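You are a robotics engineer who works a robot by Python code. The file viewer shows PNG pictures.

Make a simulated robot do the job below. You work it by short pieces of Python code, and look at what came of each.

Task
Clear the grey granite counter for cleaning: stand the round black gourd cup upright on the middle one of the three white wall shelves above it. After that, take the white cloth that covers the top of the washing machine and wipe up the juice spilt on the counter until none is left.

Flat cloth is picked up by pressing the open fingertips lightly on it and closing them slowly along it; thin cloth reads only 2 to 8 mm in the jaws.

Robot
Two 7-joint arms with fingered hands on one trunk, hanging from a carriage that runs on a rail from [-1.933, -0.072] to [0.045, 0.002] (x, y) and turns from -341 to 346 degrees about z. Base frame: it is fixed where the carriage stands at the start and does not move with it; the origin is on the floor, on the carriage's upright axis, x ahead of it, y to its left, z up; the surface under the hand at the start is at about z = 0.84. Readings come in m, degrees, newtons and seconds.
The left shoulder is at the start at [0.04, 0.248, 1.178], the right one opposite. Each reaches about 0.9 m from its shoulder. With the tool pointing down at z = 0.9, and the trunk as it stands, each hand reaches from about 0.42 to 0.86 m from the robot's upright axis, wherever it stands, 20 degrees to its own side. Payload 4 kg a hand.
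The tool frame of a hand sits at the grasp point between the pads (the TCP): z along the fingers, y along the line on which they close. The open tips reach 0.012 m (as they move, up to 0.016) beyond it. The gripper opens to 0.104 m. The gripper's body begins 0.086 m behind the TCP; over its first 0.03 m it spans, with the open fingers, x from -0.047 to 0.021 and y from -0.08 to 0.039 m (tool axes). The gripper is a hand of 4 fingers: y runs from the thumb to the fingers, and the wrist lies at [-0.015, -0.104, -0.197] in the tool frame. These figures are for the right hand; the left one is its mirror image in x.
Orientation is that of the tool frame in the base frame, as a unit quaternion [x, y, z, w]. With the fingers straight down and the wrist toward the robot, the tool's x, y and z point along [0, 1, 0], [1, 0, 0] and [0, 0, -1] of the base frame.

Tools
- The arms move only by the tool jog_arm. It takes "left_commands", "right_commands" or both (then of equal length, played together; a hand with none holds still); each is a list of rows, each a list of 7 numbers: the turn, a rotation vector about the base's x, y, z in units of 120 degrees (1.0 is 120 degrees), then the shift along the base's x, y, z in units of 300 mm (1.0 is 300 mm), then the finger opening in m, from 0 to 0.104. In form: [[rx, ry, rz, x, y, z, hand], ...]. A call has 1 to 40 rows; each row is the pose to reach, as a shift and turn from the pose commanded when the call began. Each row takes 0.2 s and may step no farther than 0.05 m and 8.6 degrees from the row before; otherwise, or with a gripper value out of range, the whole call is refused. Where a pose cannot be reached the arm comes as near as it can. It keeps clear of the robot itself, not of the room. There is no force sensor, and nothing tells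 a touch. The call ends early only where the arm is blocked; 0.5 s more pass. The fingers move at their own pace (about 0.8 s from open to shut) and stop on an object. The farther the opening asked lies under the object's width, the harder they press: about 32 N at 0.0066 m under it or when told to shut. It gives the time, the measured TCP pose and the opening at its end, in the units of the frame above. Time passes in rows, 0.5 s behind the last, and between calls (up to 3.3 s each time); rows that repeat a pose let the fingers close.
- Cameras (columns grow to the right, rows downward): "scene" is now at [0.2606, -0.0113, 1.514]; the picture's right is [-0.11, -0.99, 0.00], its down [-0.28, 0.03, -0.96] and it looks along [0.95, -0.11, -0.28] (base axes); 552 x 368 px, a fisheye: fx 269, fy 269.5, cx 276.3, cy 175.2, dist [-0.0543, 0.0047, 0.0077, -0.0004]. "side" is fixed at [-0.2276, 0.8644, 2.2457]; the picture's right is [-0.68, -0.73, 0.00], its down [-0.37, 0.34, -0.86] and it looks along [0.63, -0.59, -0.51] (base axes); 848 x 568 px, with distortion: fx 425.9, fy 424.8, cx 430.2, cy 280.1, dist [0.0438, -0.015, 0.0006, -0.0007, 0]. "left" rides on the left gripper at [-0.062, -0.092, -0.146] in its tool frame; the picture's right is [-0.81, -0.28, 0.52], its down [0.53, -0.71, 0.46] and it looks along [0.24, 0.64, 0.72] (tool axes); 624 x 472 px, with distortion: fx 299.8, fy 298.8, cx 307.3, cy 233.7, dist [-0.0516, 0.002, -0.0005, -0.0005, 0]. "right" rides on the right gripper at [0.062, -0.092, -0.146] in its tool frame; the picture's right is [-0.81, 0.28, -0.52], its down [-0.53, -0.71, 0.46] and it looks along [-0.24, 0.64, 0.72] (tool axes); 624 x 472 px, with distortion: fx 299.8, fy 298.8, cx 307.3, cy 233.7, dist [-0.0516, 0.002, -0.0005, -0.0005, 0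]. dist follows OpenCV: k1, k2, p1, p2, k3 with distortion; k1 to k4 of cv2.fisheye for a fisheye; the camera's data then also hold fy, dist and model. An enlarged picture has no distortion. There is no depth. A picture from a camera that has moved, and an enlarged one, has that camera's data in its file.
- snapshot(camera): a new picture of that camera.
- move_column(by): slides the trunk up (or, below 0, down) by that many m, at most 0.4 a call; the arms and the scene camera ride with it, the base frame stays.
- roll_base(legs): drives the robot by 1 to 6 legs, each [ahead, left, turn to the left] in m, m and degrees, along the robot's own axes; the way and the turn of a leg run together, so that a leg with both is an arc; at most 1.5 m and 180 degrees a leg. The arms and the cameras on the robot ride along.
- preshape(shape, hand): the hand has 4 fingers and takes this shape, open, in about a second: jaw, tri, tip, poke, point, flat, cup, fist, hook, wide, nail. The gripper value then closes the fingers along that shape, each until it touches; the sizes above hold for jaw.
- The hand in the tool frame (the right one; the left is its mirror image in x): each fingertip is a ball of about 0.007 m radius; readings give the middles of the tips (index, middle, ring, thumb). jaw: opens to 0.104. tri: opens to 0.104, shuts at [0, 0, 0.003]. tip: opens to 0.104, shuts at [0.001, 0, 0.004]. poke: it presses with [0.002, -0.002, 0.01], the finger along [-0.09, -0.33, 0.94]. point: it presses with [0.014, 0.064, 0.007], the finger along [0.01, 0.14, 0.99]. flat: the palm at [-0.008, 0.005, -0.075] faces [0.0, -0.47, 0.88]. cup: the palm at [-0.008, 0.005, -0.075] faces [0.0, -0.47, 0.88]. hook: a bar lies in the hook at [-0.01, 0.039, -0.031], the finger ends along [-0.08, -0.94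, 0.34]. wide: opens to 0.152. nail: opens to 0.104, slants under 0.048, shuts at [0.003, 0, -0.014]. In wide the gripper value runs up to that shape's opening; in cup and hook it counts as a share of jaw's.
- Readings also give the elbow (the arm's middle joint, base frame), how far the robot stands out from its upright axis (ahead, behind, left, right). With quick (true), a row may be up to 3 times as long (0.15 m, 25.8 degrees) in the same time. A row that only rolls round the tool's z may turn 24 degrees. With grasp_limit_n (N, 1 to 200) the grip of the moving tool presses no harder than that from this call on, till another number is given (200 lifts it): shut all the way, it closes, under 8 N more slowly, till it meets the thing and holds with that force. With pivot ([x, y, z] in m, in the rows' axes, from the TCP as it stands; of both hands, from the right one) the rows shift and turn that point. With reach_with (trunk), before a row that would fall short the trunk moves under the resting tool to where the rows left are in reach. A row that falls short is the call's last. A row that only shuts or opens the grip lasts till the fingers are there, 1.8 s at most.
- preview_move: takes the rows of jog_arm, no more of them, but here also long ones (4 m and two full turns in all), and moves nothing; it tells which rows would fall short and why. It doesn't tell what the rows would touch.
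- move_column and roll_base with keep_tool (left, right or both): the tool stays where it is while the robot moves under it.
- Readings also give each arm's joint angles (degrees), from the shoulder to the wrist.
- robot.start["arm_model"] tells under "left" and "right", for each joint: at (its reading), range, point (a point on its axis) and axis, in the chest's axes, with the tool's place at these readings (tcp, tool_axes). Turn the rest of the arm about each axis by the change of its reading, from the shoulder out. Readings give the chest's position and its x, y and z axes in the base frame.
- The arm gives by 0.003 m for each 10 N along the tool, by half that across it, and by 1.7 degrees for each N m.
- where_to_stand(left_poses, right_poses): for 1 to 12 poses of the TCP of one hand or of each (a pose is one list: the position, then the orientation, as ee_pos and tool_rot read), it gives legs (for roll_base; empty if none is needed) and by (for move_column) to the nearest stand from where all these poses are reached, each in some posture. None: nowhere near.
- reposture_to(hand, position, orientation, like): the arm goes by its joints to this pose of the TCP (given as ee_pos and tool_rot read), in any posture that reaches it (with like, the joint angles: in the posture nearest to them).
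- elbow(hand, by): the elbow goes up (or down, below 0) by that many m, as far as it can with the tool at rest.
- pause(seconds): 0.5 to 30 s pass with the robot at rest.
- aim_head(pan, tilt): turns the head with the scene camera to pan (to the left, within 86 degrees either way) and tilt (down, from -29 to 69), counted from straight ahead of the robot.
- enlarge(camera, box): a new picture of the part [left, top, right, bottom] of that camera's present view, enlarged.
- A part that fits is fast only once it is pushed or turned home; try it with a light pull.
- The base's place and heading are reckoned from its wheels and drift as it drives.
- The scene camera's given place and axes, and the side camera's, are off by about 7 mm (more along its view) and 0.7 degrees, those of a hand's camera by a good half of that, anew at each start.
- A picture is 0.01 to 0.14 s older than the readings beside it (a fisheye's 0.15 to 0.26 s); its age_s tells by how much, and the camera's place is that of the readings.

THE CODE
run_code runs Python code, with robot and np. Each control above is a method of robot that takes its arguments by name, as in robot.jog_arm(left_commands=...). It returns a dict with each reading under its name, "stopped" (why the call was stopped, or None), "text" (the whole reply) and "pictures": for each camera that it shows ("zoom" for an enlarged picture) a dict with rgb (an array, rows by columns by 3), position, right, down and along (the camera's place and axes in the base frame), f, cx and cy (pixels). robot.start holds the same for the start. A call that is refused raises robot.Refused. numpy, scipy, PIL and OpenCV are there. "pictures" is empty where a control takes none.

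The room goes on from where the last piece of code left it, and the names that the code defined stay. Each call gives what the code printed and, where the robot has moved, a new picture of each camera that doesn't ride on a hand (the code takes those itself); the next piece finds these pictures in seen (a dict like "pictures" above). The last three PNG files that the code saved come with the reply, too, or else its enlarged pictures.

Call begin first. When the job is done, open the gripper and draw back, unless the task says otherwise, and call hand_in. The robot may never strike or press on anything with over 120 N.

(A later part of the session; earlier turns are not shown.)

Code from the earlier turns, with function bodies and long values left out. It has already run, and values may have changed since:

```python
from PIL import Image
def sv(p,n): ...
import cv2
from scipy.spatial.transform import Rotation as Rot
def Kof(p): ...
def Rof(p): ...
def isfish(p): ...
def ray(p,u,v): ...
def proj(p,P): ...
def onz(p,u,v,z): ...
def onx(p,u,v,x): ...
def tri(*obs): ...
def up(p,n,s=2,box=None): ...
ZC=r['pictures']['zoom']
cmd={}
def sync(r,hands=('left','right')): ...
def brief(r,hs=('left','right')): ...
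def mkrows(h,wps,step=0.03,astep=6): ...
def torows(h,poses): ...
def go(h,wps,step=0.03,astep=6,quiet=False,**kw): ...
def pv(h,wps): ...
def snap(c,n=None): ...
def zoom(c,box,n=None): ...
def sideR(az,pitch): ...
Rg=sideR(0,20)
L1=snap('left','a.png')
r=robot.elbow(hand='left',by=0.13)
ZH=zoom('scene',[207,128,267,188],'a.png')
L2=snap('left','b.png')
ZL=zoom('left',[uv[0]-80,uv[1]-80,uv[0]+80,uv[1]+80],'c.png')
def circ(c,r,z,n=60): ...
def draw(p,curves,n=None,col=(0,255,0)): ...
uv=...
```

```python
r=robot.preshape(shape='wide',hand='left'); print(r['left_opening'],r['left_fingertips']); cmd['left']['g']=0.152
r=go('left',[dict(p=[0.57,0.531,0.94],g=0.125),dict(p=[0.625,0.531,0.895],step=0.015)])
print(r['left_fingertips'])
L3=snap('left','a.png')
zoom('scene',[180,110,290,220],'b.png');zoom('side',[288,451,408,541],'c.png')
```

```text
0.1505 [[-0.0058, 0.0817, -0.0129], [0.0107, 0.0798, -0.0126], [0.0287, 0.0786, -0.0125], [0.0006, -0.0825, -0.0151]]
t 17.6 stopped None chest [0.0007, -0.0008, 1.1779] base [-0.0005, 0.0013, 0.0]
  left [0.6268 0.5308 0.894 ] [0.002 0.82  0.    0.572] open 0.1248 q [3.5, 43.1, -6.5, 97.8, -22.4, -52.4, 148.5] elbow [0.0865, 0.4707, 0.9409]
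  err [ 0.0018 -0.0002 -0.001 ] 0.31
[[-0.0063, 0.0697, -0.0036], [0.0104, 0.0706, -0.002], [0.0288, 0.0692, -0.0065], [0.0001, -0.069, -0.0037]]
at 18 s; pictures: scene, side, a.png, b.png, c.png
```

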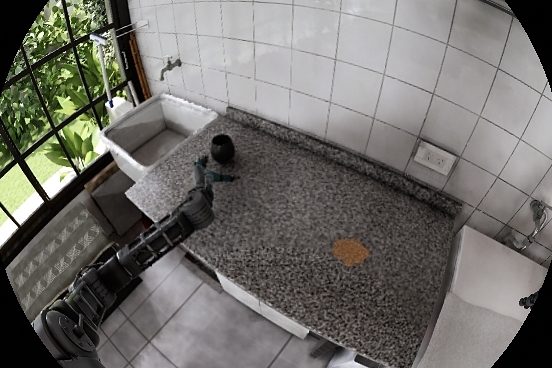

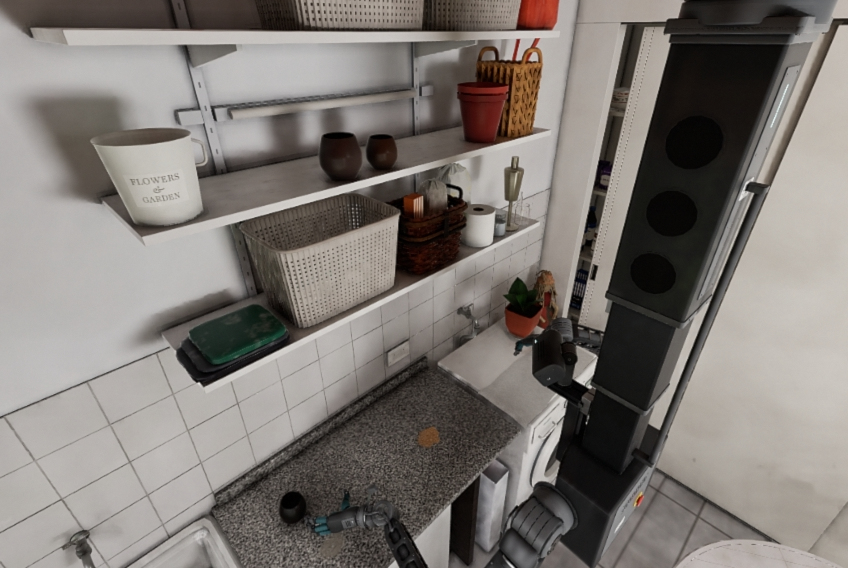

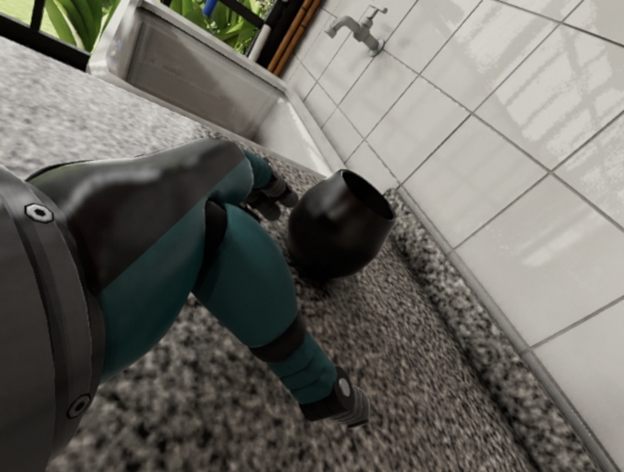

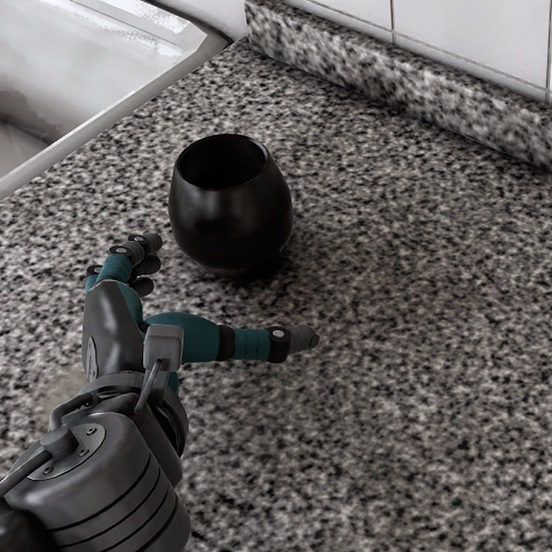

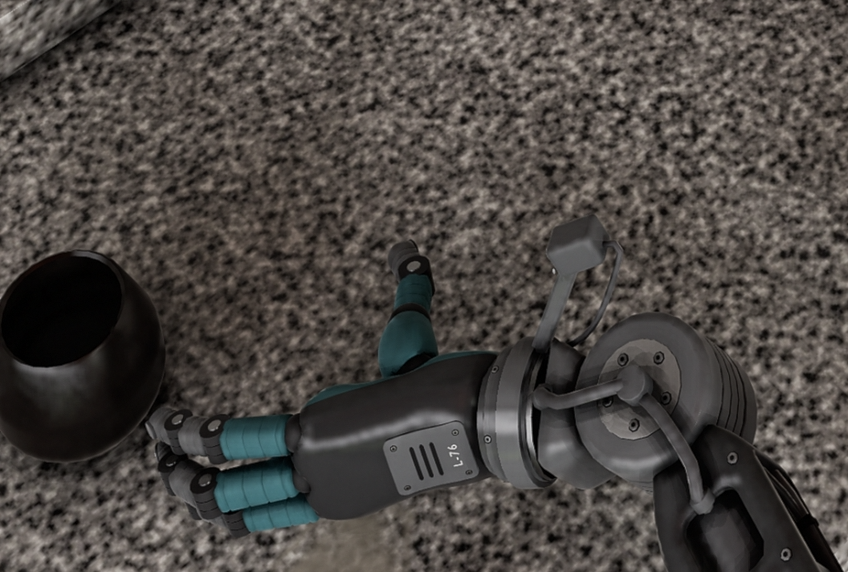

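```python
A=zoom('side',[252,476,332,536])
r=robot.pause(seconds=2)
ZC2=zoom('side',[252,476,332,536],'a.png')
print(np.abs(A['rgb'].astype(int)-ZC2['rgb']).mean())
ZH2=zoom('scene',[192,120,252,180],'b.png')
ZL2=zoom('left',[260,145,420,305],'c.png')
```

```text
1.1218395401768044
at 20 s; pictures: scene, side, a.png, b.png, c.png
```

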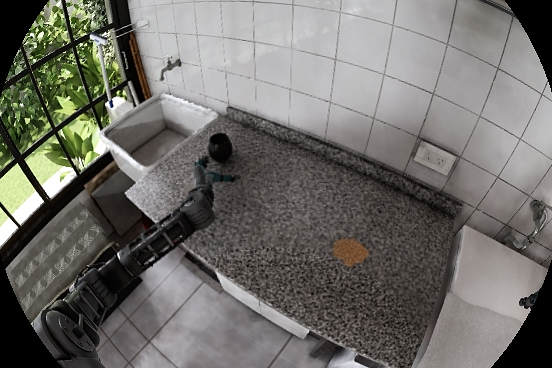

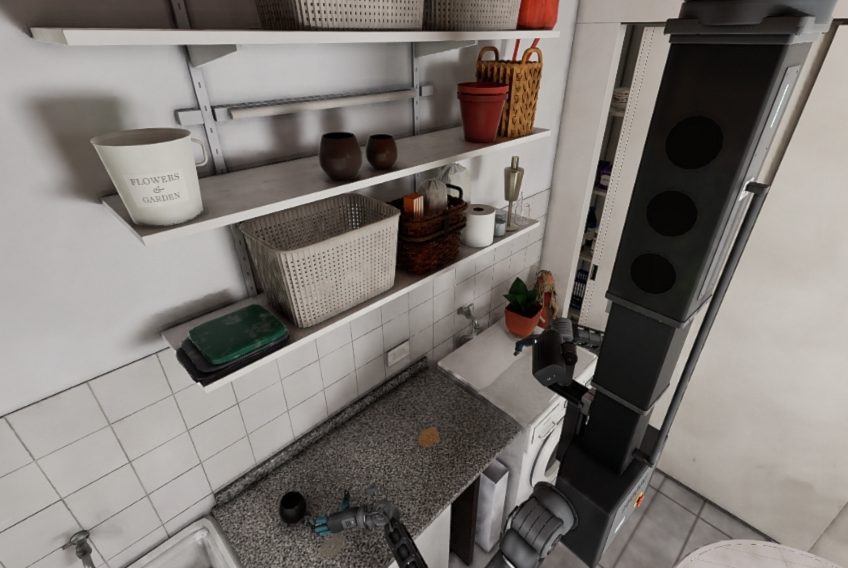

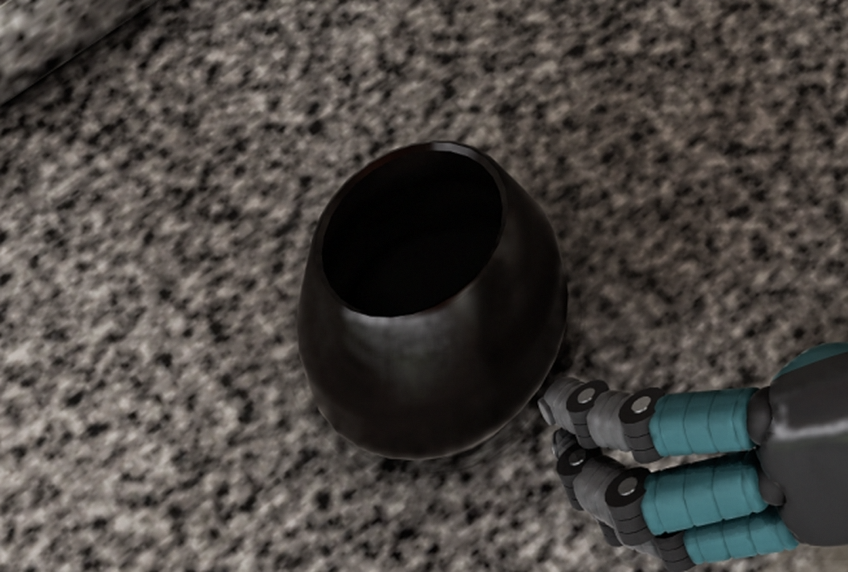

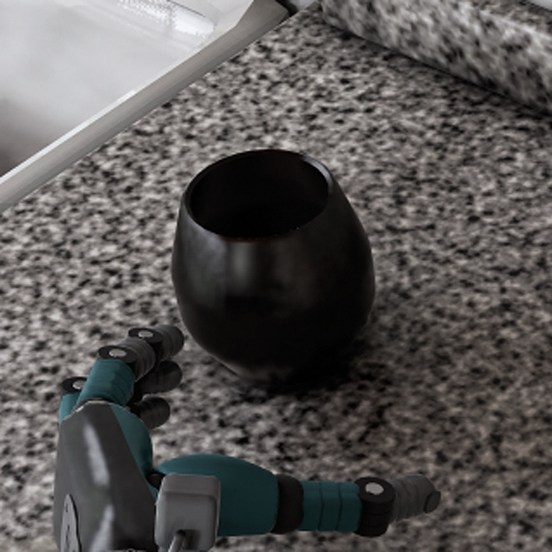

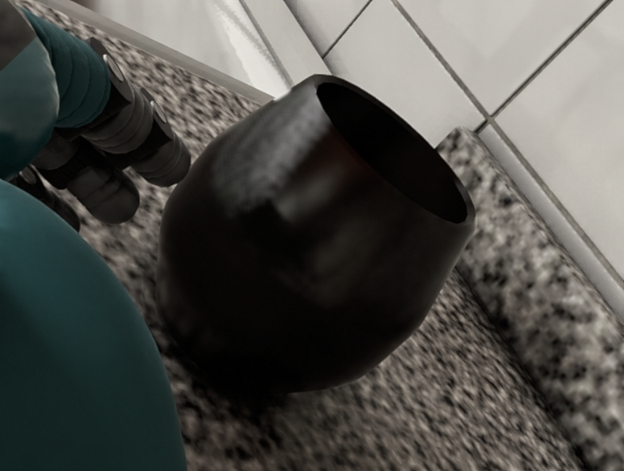

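```python
X,e=tri((ZL2,393,151),(ZH2,258,195),(ZC2,412,230));print(X,e)
print(tri((ZL2,393,151),(ZH2,258,195)))
for z in (0.925,0.93): print(z,onz(ZL2,393,151,z),onz(ZH2,258,195,z),onz(ZC2,412,230,z))
go('left',[dict(p=[0.60,0.531,0.90]),dict(p=[0.60,X[1],0.90]),dict(p=[0.625,X[1],0.893],step=0.015)])
L4=snap('left');draw(L4,[circ(X,0.031,0.927),circ(X,0.045,0.88),circ(X,0.025,0.84)],'a.png')
zoom('scene',[165,105,275,215],'b.png')
```

```text
[0.6999 0.6191 0.9263] [0.0032, 0.0022, 0.0048]
(array([0.6981, 0.6144, 0.9302]), [0.0006, 0.0006])
0.925 [0.7119 0.6281 0.925 ] [0.7029 0.6193 0.925 ] [0.6955 0.6213 0.925 ]
0.93 [0.6988 0.6158 0.93  ] [0.6985 0.614  0.93  ] [0.692  0.6222 0.93  ]
t 21.3 stopped None chest [0.0005, -0.0005, 1.1779] base [-0.0005, 0.0013, 0.0]
  left [0.6242 0.6201 0.8935] [0.002 0.82  0.    0.572] open 0.1248 q [3.2, 46.4, 0.1, 87.9, -16.4, -40.7, 145.1] elbow [0.0828, 0.4817, 0.9567]
  err [-0.0008  0.001   0.0005] 0.31
at 21 s; pictures: scene, side, a.png, b.png
```

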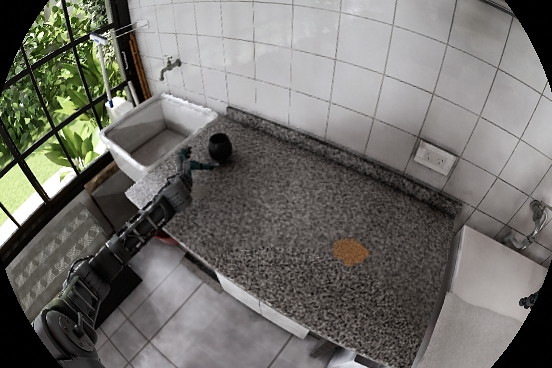

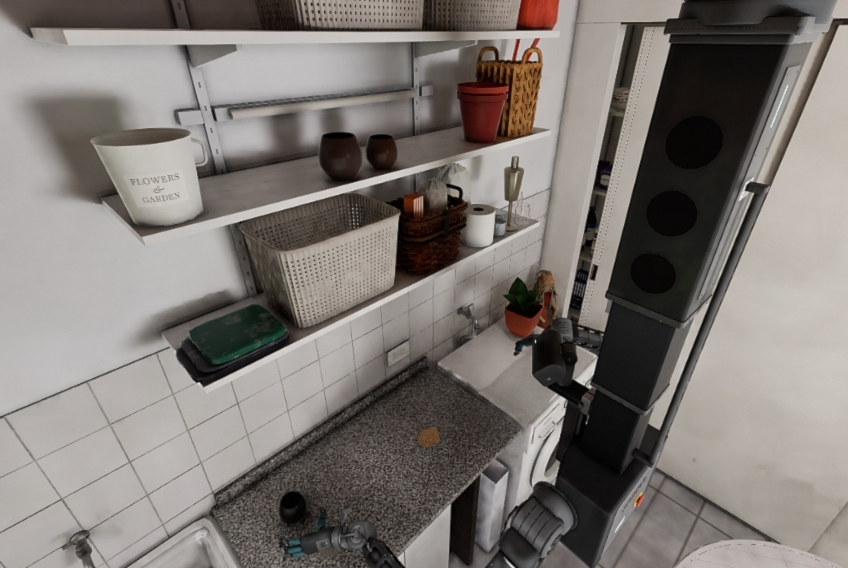

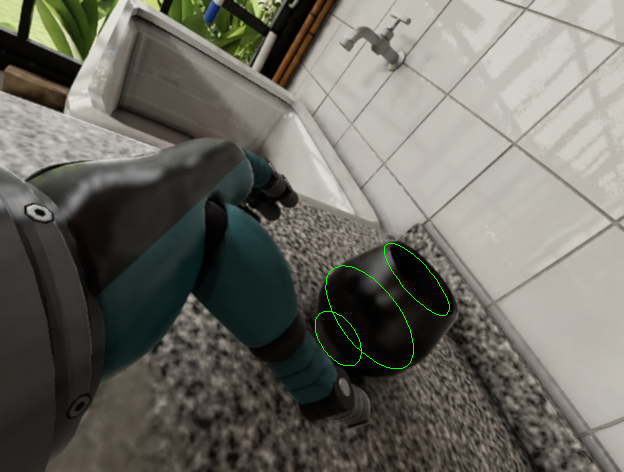

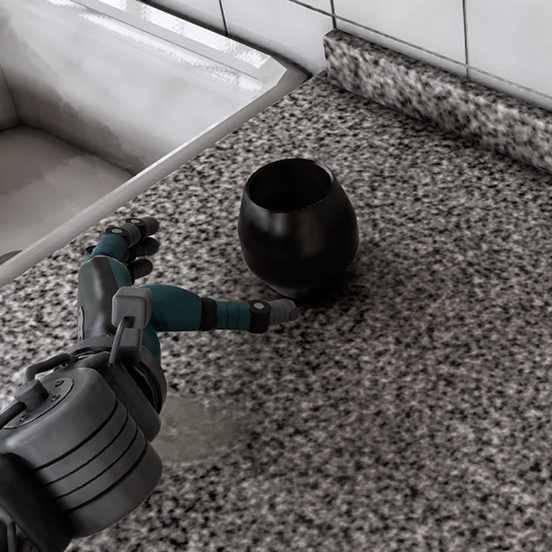

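```python
print(tri((ZL2,393,151),(L4,421,279)))
go('left',[dict(p=[0.704,0.618,0.885],step=0.01)])
L5=snap('left','a.png')
zoom('scene',[175,110,255,190],'b.png');zoom('side',[252,471,352,551],'c.png')
```

```text
(array([0.6964, 0.6138, 0.9304]), [0.0005, 0.0005])
t 23.3 stopped None chest [0.0006, 0.0001, 1.1782] base [-0.0005, 0.0013, 0.0]
  left [0.7047 0.617  0.8845] [0.002 0.82  0.    0.572] open 0.1248 q [23.0, 39.5, -9.0, 68.2, -21.1, -35.1, 142.7] elbow [0.1657, 0.4521, 0.9537]
  err [ 0.0007 -0.001  -0.0005] 0.31
at 23 s; pictures: scene, side, a.png, b.png, c.png
```

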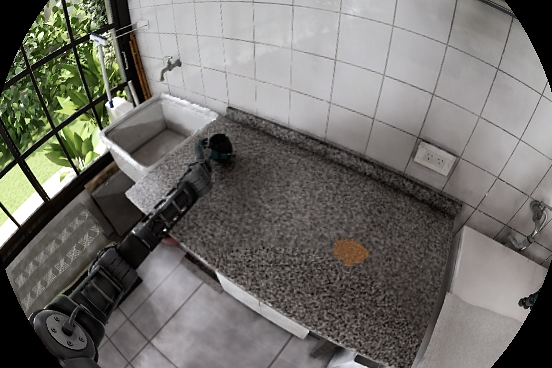

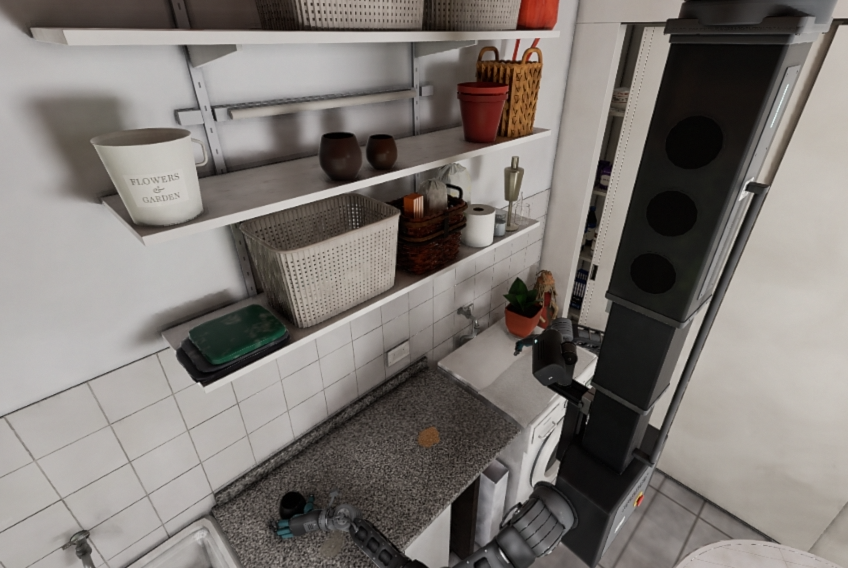

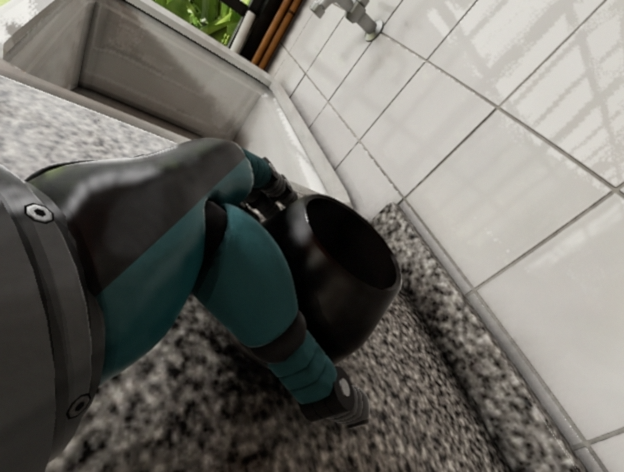

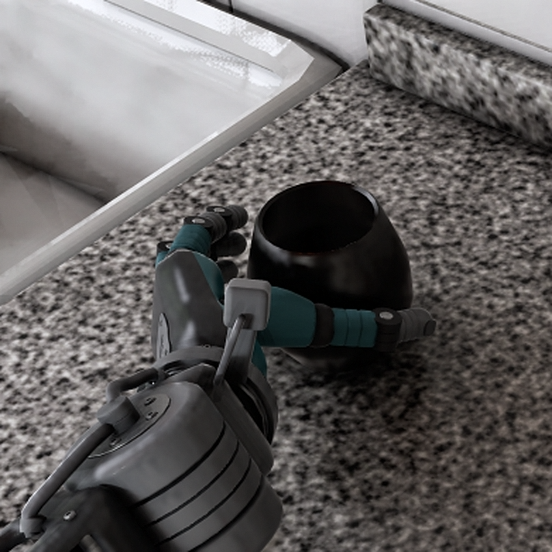

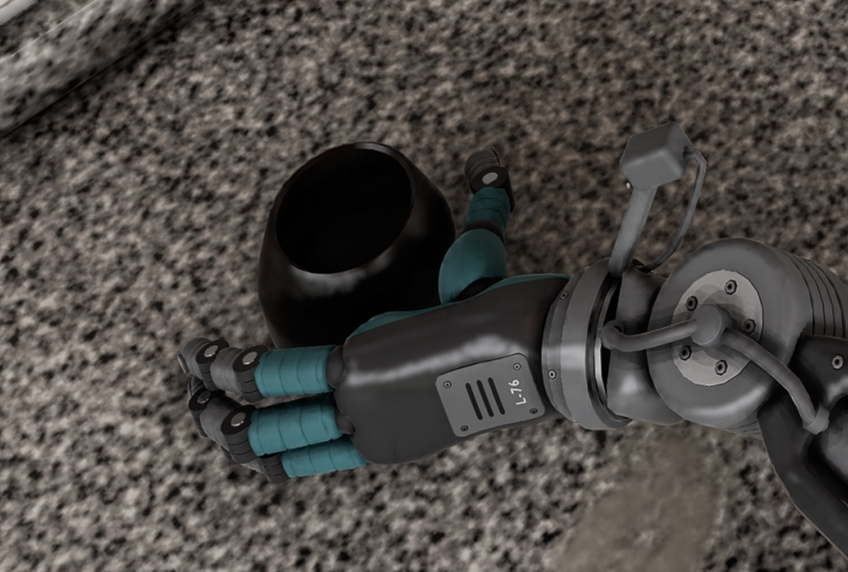

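```python
r=go('left',[dict(g=0.09,n=4,ramp=True),dict(g=0.06,n=5,ramp=True),dict(n=3)],grasp_limit_n=18)
print(r['left_fingertips'])
L6=snap('left','a.png'); grasp_pose=(np.array(r['left_ee_pos']),Rot.from_quat(r['left_tool_rot']))
r=go('left',[dict(p=cmd['left']['p']+[0,0,0.035],step=0.008)])
print(r['left_fingertips'])
L7=snap('left','b.png');zoom('scene',[175,105,255,185],'c.png')
```

```text
t 27.4 stopped None chest [0.0004, 0.0003, 1.1782] base [-0.0005, 0.0013, 0.0]
  left [0.7047 0.6171 0.8847] [0.    0.82  0.    0.573] open 0.0856 q [23.1, 39.5, -9.1, 68.2, -20.9, -35.3, 142.6] elbow [0.1675, 0.4509, 0.9593]
  err [ 0.0007 -0.0009 -0.0003] 0.11
[[-0.0058, 0.0492, 0.0036], [0.011, 0.0503, 0.0044], [0.0274, 0.0466, 0.0005], [0.0007, -0.044, 0.0039]]
t 28.8 stopped None chest [0.0002, 0.0003, 1.1782] base [-0.0005, 0.0013, 0.0]
  left [0.7045 0.6187 0.9183] [0.002 0.82  0.    0.573] open 0.0858 q [23.4, 41.8, -8.5, 72.6, -15.5, -38.9, 138.1] elbow [0.1623, 0.4605, 0.9664]
  err [ 0.0005  0.0007 -0.0017] 0.25
[[-0.0058, 0.0492, 0.0036], [0.011, 0.0503, 0.0044], [0.0274, 0.0466, 0.0005], [0.0007, -0.044, 0.0039]]
at 29 s; pictures: scene, side, a.png, b.png, c.png
```

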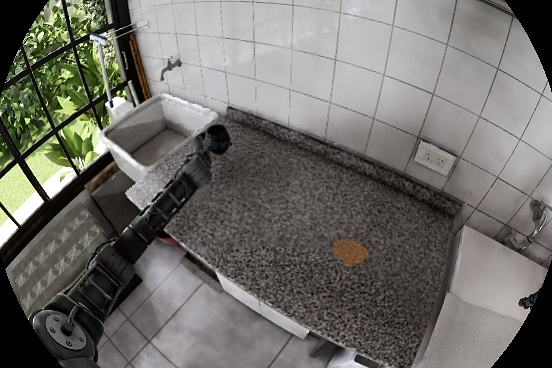

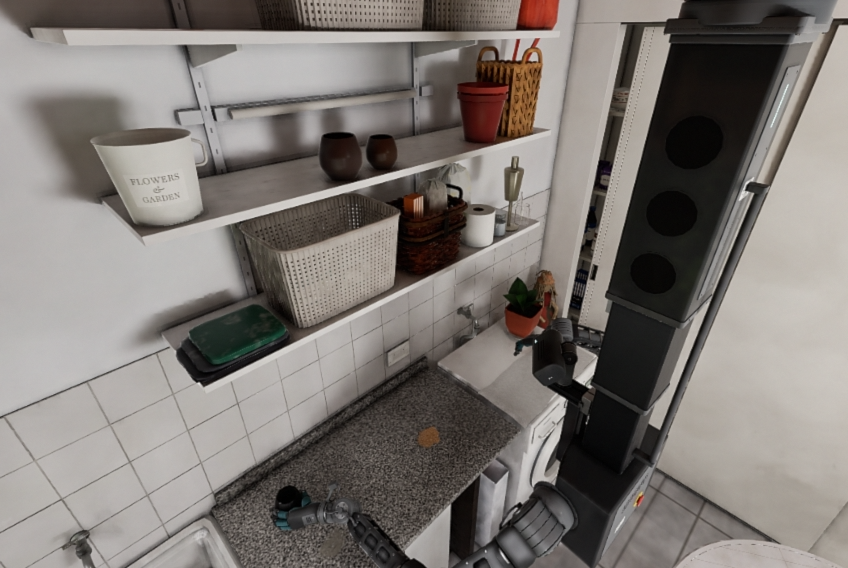

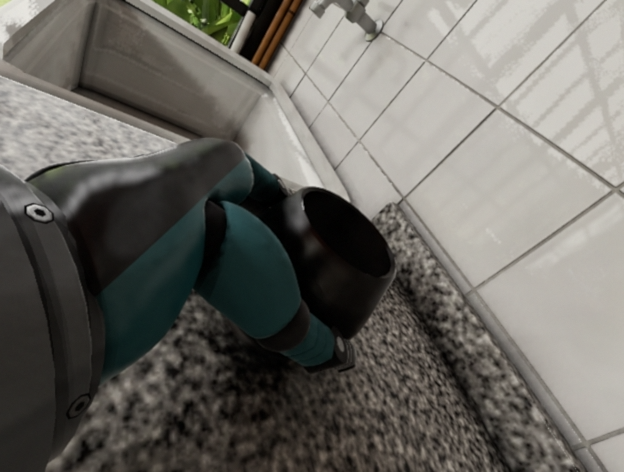

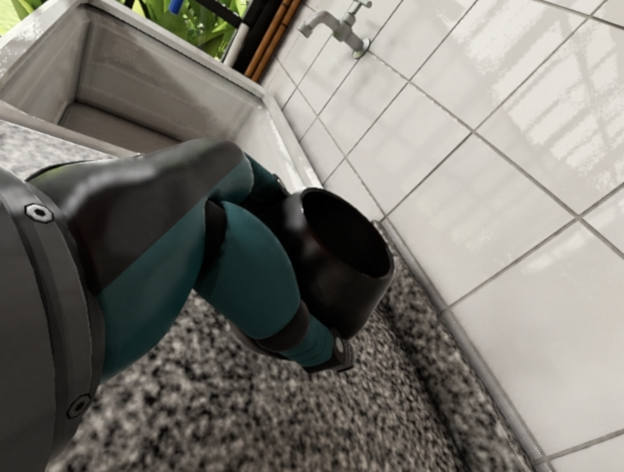

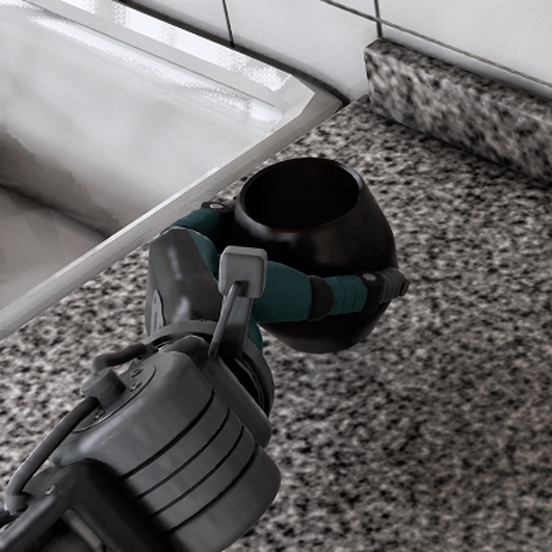

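```python
r=go('left',[dict(p=[0.66,0.59,1.0]),dict(p=[0.48,0.48,1.22])],step=0.025)
print(r['stands out'])
robot.aim_head(pan=35,tilt=0)
r=robot.move_column(by=0.25); brief(r); print(r['stands out'],r['trunk travel left (down, up)'])
```

```text
t 32.7 stopped None chest [-0.0015, 0.0007, 1.1775] base [-0.0005, 0.0013, 0.0]
  left [0.4813 0.4794 1.2179] [0.001 0.82  0.001 0.573] open 0.0855 q [5.2, 63.1, 25.3, 138.8, 19.8, -95.6, 127.4] elbow [0.0802, 0.5429, 1.0456]
  err [ 0.0013 -0.0006 -0.0021] 0.2
[0.526, 0.094, 0.625, 0.635]
t 38.0 stopped None chest [-0.0002, -0.0002, 1.4264] base [-0.0005, 0.0013, 0.0]
  left [0.4812 0.4803 1.4698] [0.002 0.82  0.    0.573] open 0.0853 q [5.1, 63.5, 25.4, 138.7, 20.1, -95.5, 127.8] elbow [0.0779, 0.5456, 1.2963]
  right [ 0.4499 -0.3013  1.3793] [ 0.707  0.707 -0.001  0.   ] open 0.1036 q [85.0, 78.0, -57.0, 129.1, -101.4, 88.7, -131.2] elbow [0.1341, -0.5606, 1.435]
[0.526, 0.094, 0.626, 0.634] [-0.55, 0.213]
at 38 s; pictures: scene, side
```

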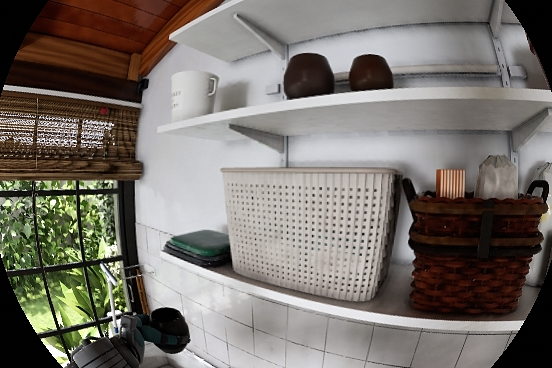

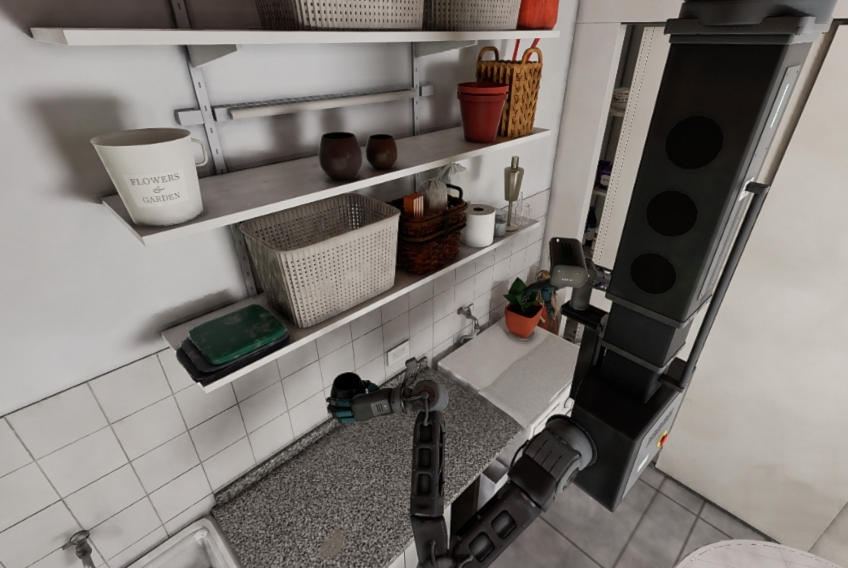

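```python
H3=seen['scene']
ZS3=zoom('scene',[150,40,350,160],'a.png')
r=robot.move_column(by=0.21); brief(r); print(r['stands out'],r['trunk travel left (down, up)'])
for h in ('left','right'): cmd[h]['p']=cmd[h]['p']+[0,0,0.46]
ZS4=zoom('scene',[150,110,350,230],'b.png')
ZS5=zoom('side',[80,110,410,260],'c.png')
print({k:v for k,v in ZS4.items() if k!='rgb'})
```

```text
t 41.2 stopped None chest [0.0008, -0.0003, 1.6372] base [-0.0005, 0.0013, 0.0]
  left [0.4807 0.4794 1.6773] [0.002 0.82  0.    0.573] open 0.0861 q [4.9, 63.3, 25.4, 138.7, 19.9, -95.4, 127.7] elbow [0.0807, 0.544, 1.5059]
  right [ 0.4501 -0.2996  1.5889] [ 0.707  0.707 -0.001  0.   ] open 0.1036 q [84.3, 77.9, -56.3, 129.2, -101.6, 88.7, -131.2] elbow [0.1347, -0.5593, 1.6446]
[0.526, 0.094, 0.626, 0.635] [-0.76, 0.003]
{'position': array([0.2403, 0.0564, 2.0024]), 'right': array([ 0.5746, -0.8185,  0.    ]), 'down': array([ 0.0007,  0.0005, -1.    ]), 'along': array([0.8185, 0.5746, 0.0009]), 'f': 675.0, 'cx': 356.5, 'cy': 291.0, 'age_s': 0.189}
at 41 s; pictures: scene, side, a.png, b.png, c.png
```

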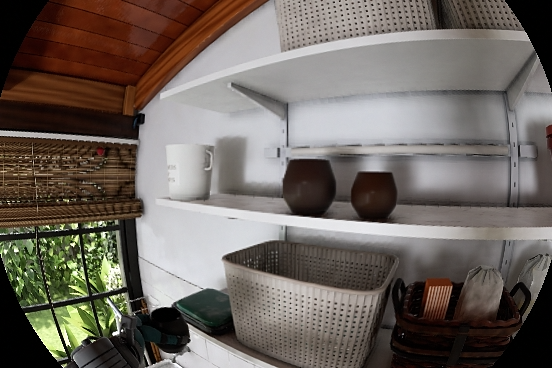

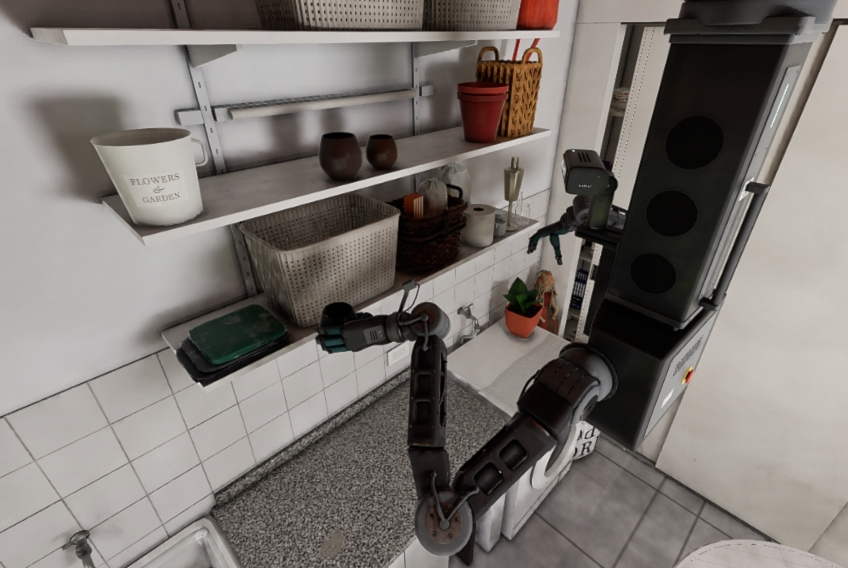

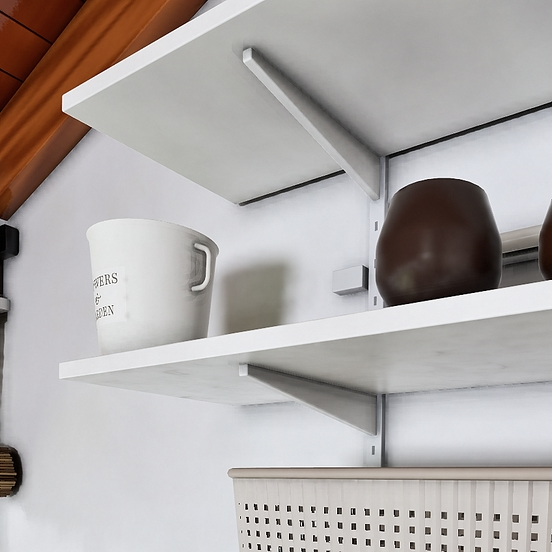

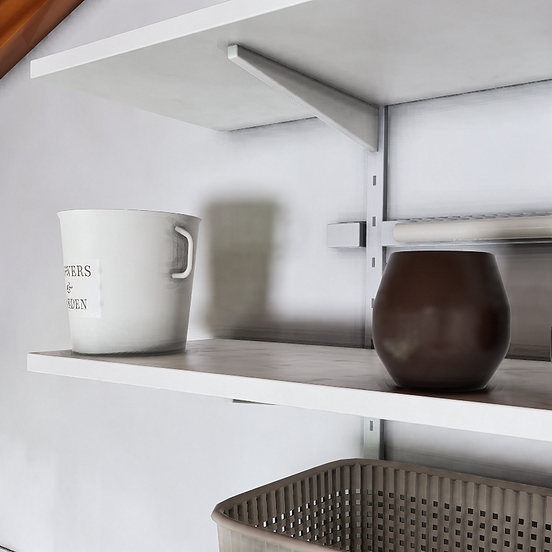

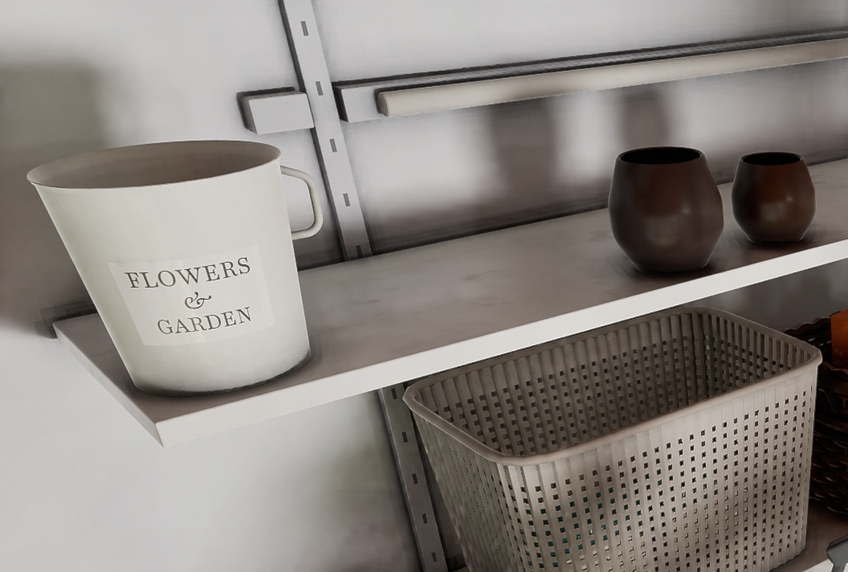

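```python
print('corner top',tri((ZS3,60,363),(ZS4,27,353)),tri((ZS3,60,363),(ZS4,27,353),(ZS5,157,422)))
print('corner bot',tri((ZS3,59,378),(ZS4,27,371)),tri((ZS3,59,378),(ZS4,27,371),(ZS5,163,446)))
print('handle',tri((ZS3,209,254),(ZS4,191,240),(ZS5,312,184)))
print('gourd rim',tri((ZS4,442,252),(ZS5,661,156)))
print('gourd base',tri((ZS4,441,386),(ZS5,670,262)))
print('bracket tip',tri((ZS3,247,54),(ZS4,233,52)))
print('top shelf corner',tri((ZS3,62,110),(ZS4,31,78)))
# front edge plane intersection from two head heights
def plane(p,a,b):
    o,d1=ray(p,*a);_,d2=ray(p,*b);n=np.cross(d1,d2);n/=np.linalg.norm(n);return n,n@o
pl=[plane(ZS3,(60,363),(551,281)),plane(ZS4,(27,353),(551,410)),plane(ZS5,(157,422),(847,240))]
for y in (0.75,0.47,0.25):
    for idx in ((0,1),(0,2),(0,1,2)):
        A=np.array([[pl[i][0][0],pl[i][0][2]] for i in idx]);b=np.array([pl[i][1]-pl[i][0][1]*y for i in idx]);print(y,idx,np.linalg.lstsq(A,b,rcond=None)[0])
pv('left',[dict(p=[0.48,0.47,2.02]),dict(p=[0.72,0.47,2.01]),dict(p=[0.72,0.47,1.97])])
```

```text
corner top (array([0.6339, 0.7659, 1.9361]), [0.0015, 0.0015]) (array([0.6292, 0.7604, 1.9322]), [0.0039, 0.0044, 0.0075])
corner bot (array([0.6306, 0.761 , 1.9173]), [0.001, 0.001]) (array([0.6295, 0.7619, 1.914 ]), [0.004, 0.0032, 0.007])
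handle (array([0.7144, 0.5987, 2.0511]), [0.0037, 0.0048, 0.0078])
gourd rim (array([0.7017, 0.3016, 2.0283]), [0.0047, 0.0047])
gourd base (array([0.7045, 0.3032, 1.9271]), [0.0025, 0.0025])
bracket tip (array([0.6766, 0.4981, 2.2192]), [0.0009, 0.0009])
top shelf corner (array([0.6306, 0.7541, 2.2303]), [0.0006, 0.0006])
0.75 (0, 1) [0.6348 1.9356]
0.75 (0, 2) [0.616  1.9295]
0.75 (0, 1, 2) [0.6201 1.9325]
0.47 (0, 1) [0.6444 1.9321]
0.47 (0, 2) [0.6295 1.9273]
0.47 (0, 1, 2) [0.6327 1.9297]
0.25 (0, 1) [0.6519 1.9294]
0.25 (0, 2) [0.6401 1.9255]
0.25 (0, 1, 2) [0.6426 1.9274]
every row is in reach
left fingertips at the last pose, as now bent (base frame): [[0.728, 0.519, 1.974], [0.722, 0.519, 1.957], [0.713, 0.517, 1.944], [0.725, 0.425, 1.968]]
at 41 s; pictures: scene, side
```

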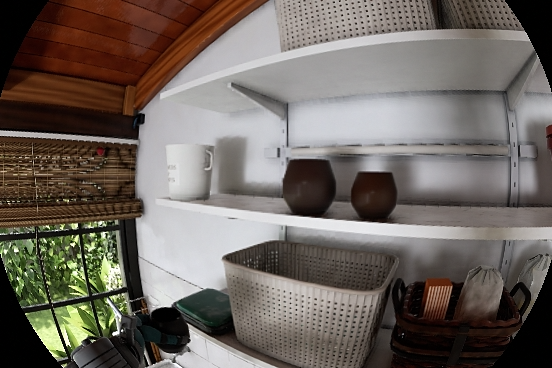

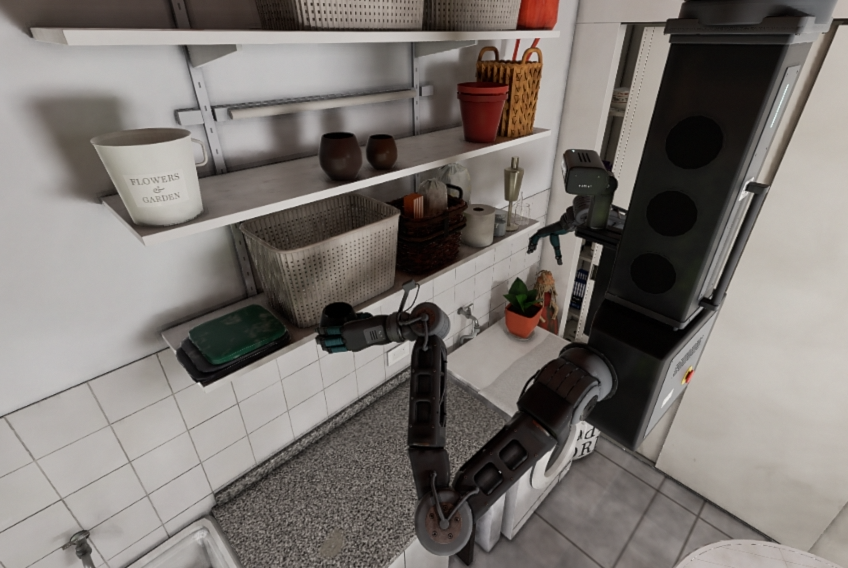

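```python
r=go('left',[dict(p=[0.48,0.475,2.02]),dict(p=[0.56,0.475,2.02])],step=0.025)
L8=snap('left','a.png')
zoom('scene',[110,100,350,240],'b.png')
```

```text
t 45.4 stopped None chest [-0.001, 0.0007, 1.6376] base [-0.0005, 0.0013, 0.0]
  left [0.5608 0.4739 2.0202] [0.002 0.82  0.    0.573] open 0.0853 q [-4.5, 137.0, 37.3, 79.5, 77.7, -72.6, 130.0] elbow [0.0816, 0.4541, 1.8838]
  err [ 0.0008 -0.0011  0.0002] 0.25
at 45 s; pictures: scene, side, a.png, b.png
```

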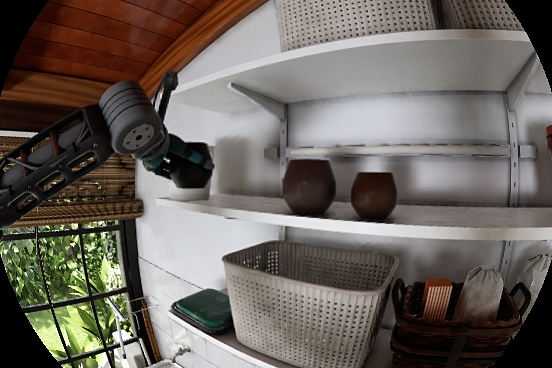

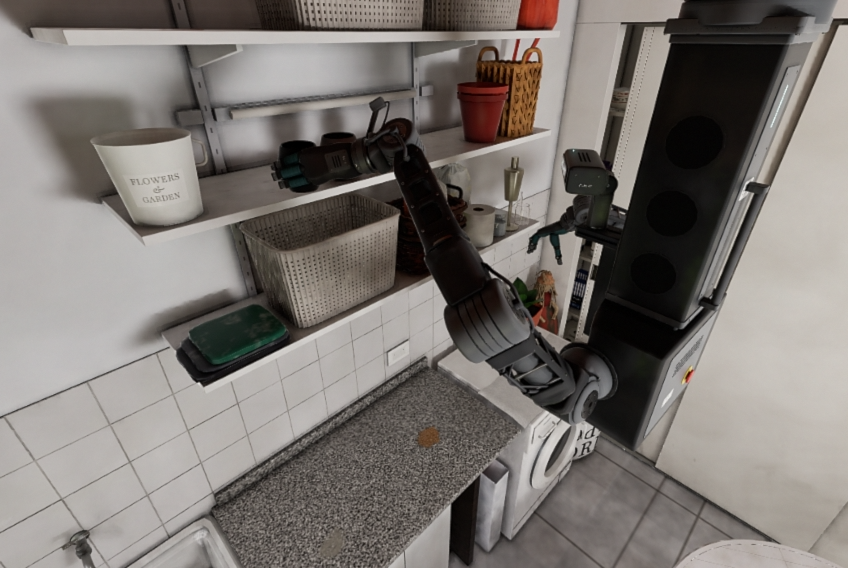

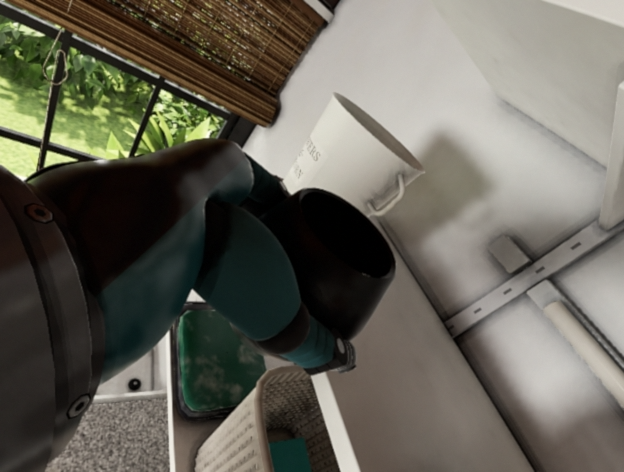

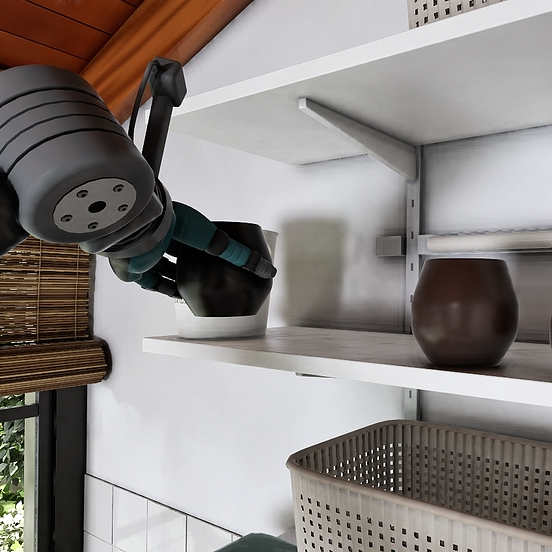

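```python
r=go('left',[dict(p=[0.66,0.475,2.005]),dict(p=[0.725,0.475,1.995])],step=0.015)
L9=snap('left','a.png')
Z9=zoom('scene',[215,145,305,235],'b.png')
Z9s=zoom('side',[200,110,370,225],'c.png')
```

```text
t 48.5 stopped None chest [-0.0004, -0.0001, 1.6386] base [-0.0005, 0.0013, 0.0]
  left [0.7213 0.4754 1.9949] [0.001 0.82  0.001 0.573] open 0.0853 q [-50.6, 146.5, 90.9, 43.7, 45.5, -73.4, 117.0] elbow [0.2607, 0.3986, 1.8201]
  err [-0.0037  0.0004 -0.0001] 0.2
at 49 s; pictures: scene, side, a.png, b.png, c.png
```

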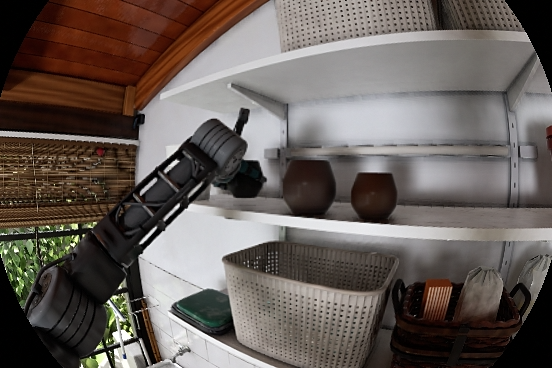

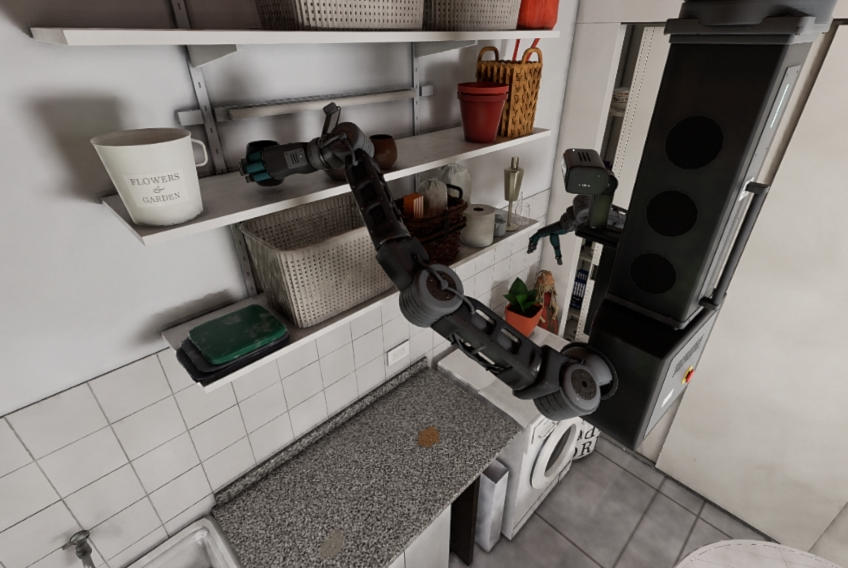

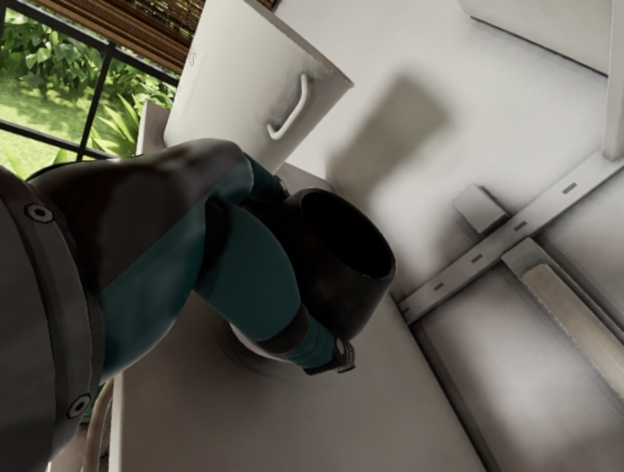

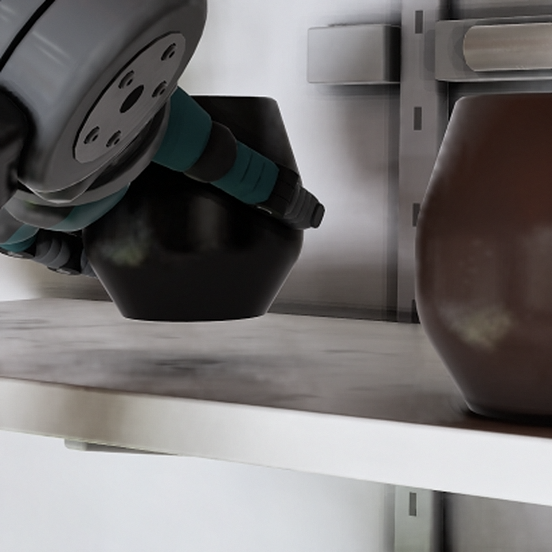

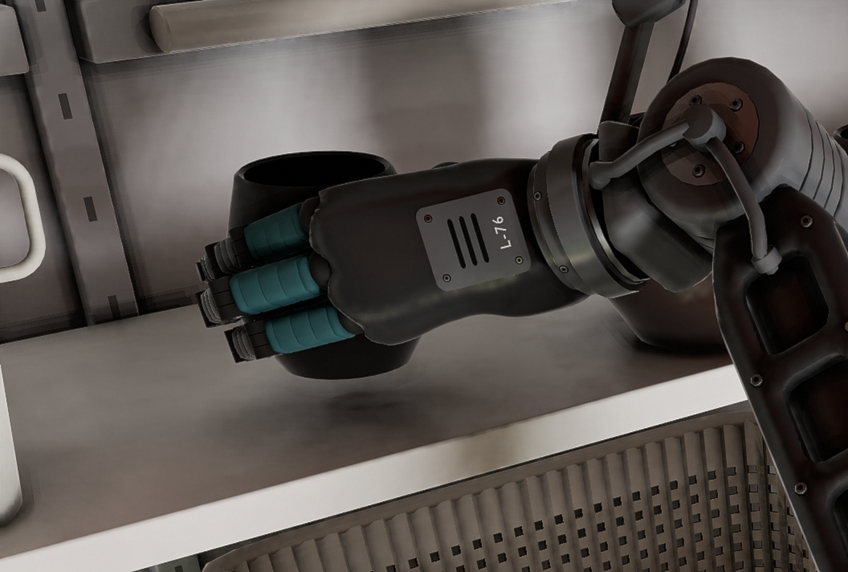

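```python
print('base',onx(Z9,196,318,0.716),'edge',onx(Z9,196,398,0.637),'back',onx(Z9,340,318,0.9))
def basev(p):
    g=p['rgb'].astype(float).mean(2)[280:400,170:220].mean(1); d=np.diff(g); i=int(np.argmax(d)); return 280+i
print(basev(Z9))
for z in (1.985,1.980,1.977):
    r=go('left',[dict(p=[0.725,0.475,z],n=2)],quiet=True)
    Z=zoom('scene',[215,145,305,235],'a.png')
    print(z,r['left_ee_pos'],r['left_tool_rot'],r['left_opening'],basev(Z))
zoom('side',[200,110,370,225],'b.png')
```

```text
base [0.716  0.4784 1.9511] edge [0.637  0.4083 1.9334] back [0.9    0.5433 1.9353]
321
1.985 [0.7207, 0.4754, 1.9833] [0.001, 0.82, 0.001, 0.573] 0.0854 343
1.98 [0.7209, 0.4743, 1.9796] [0.0, 0.82, 0.0, 0.573] 0.0844 355
1.977 [0.7217, 0.4752, 1.9751] [0.002, 0.82, 0.0, 0.573] 0.0844 398
at 51 s; pictures: scene, side, a.png, b.png
```

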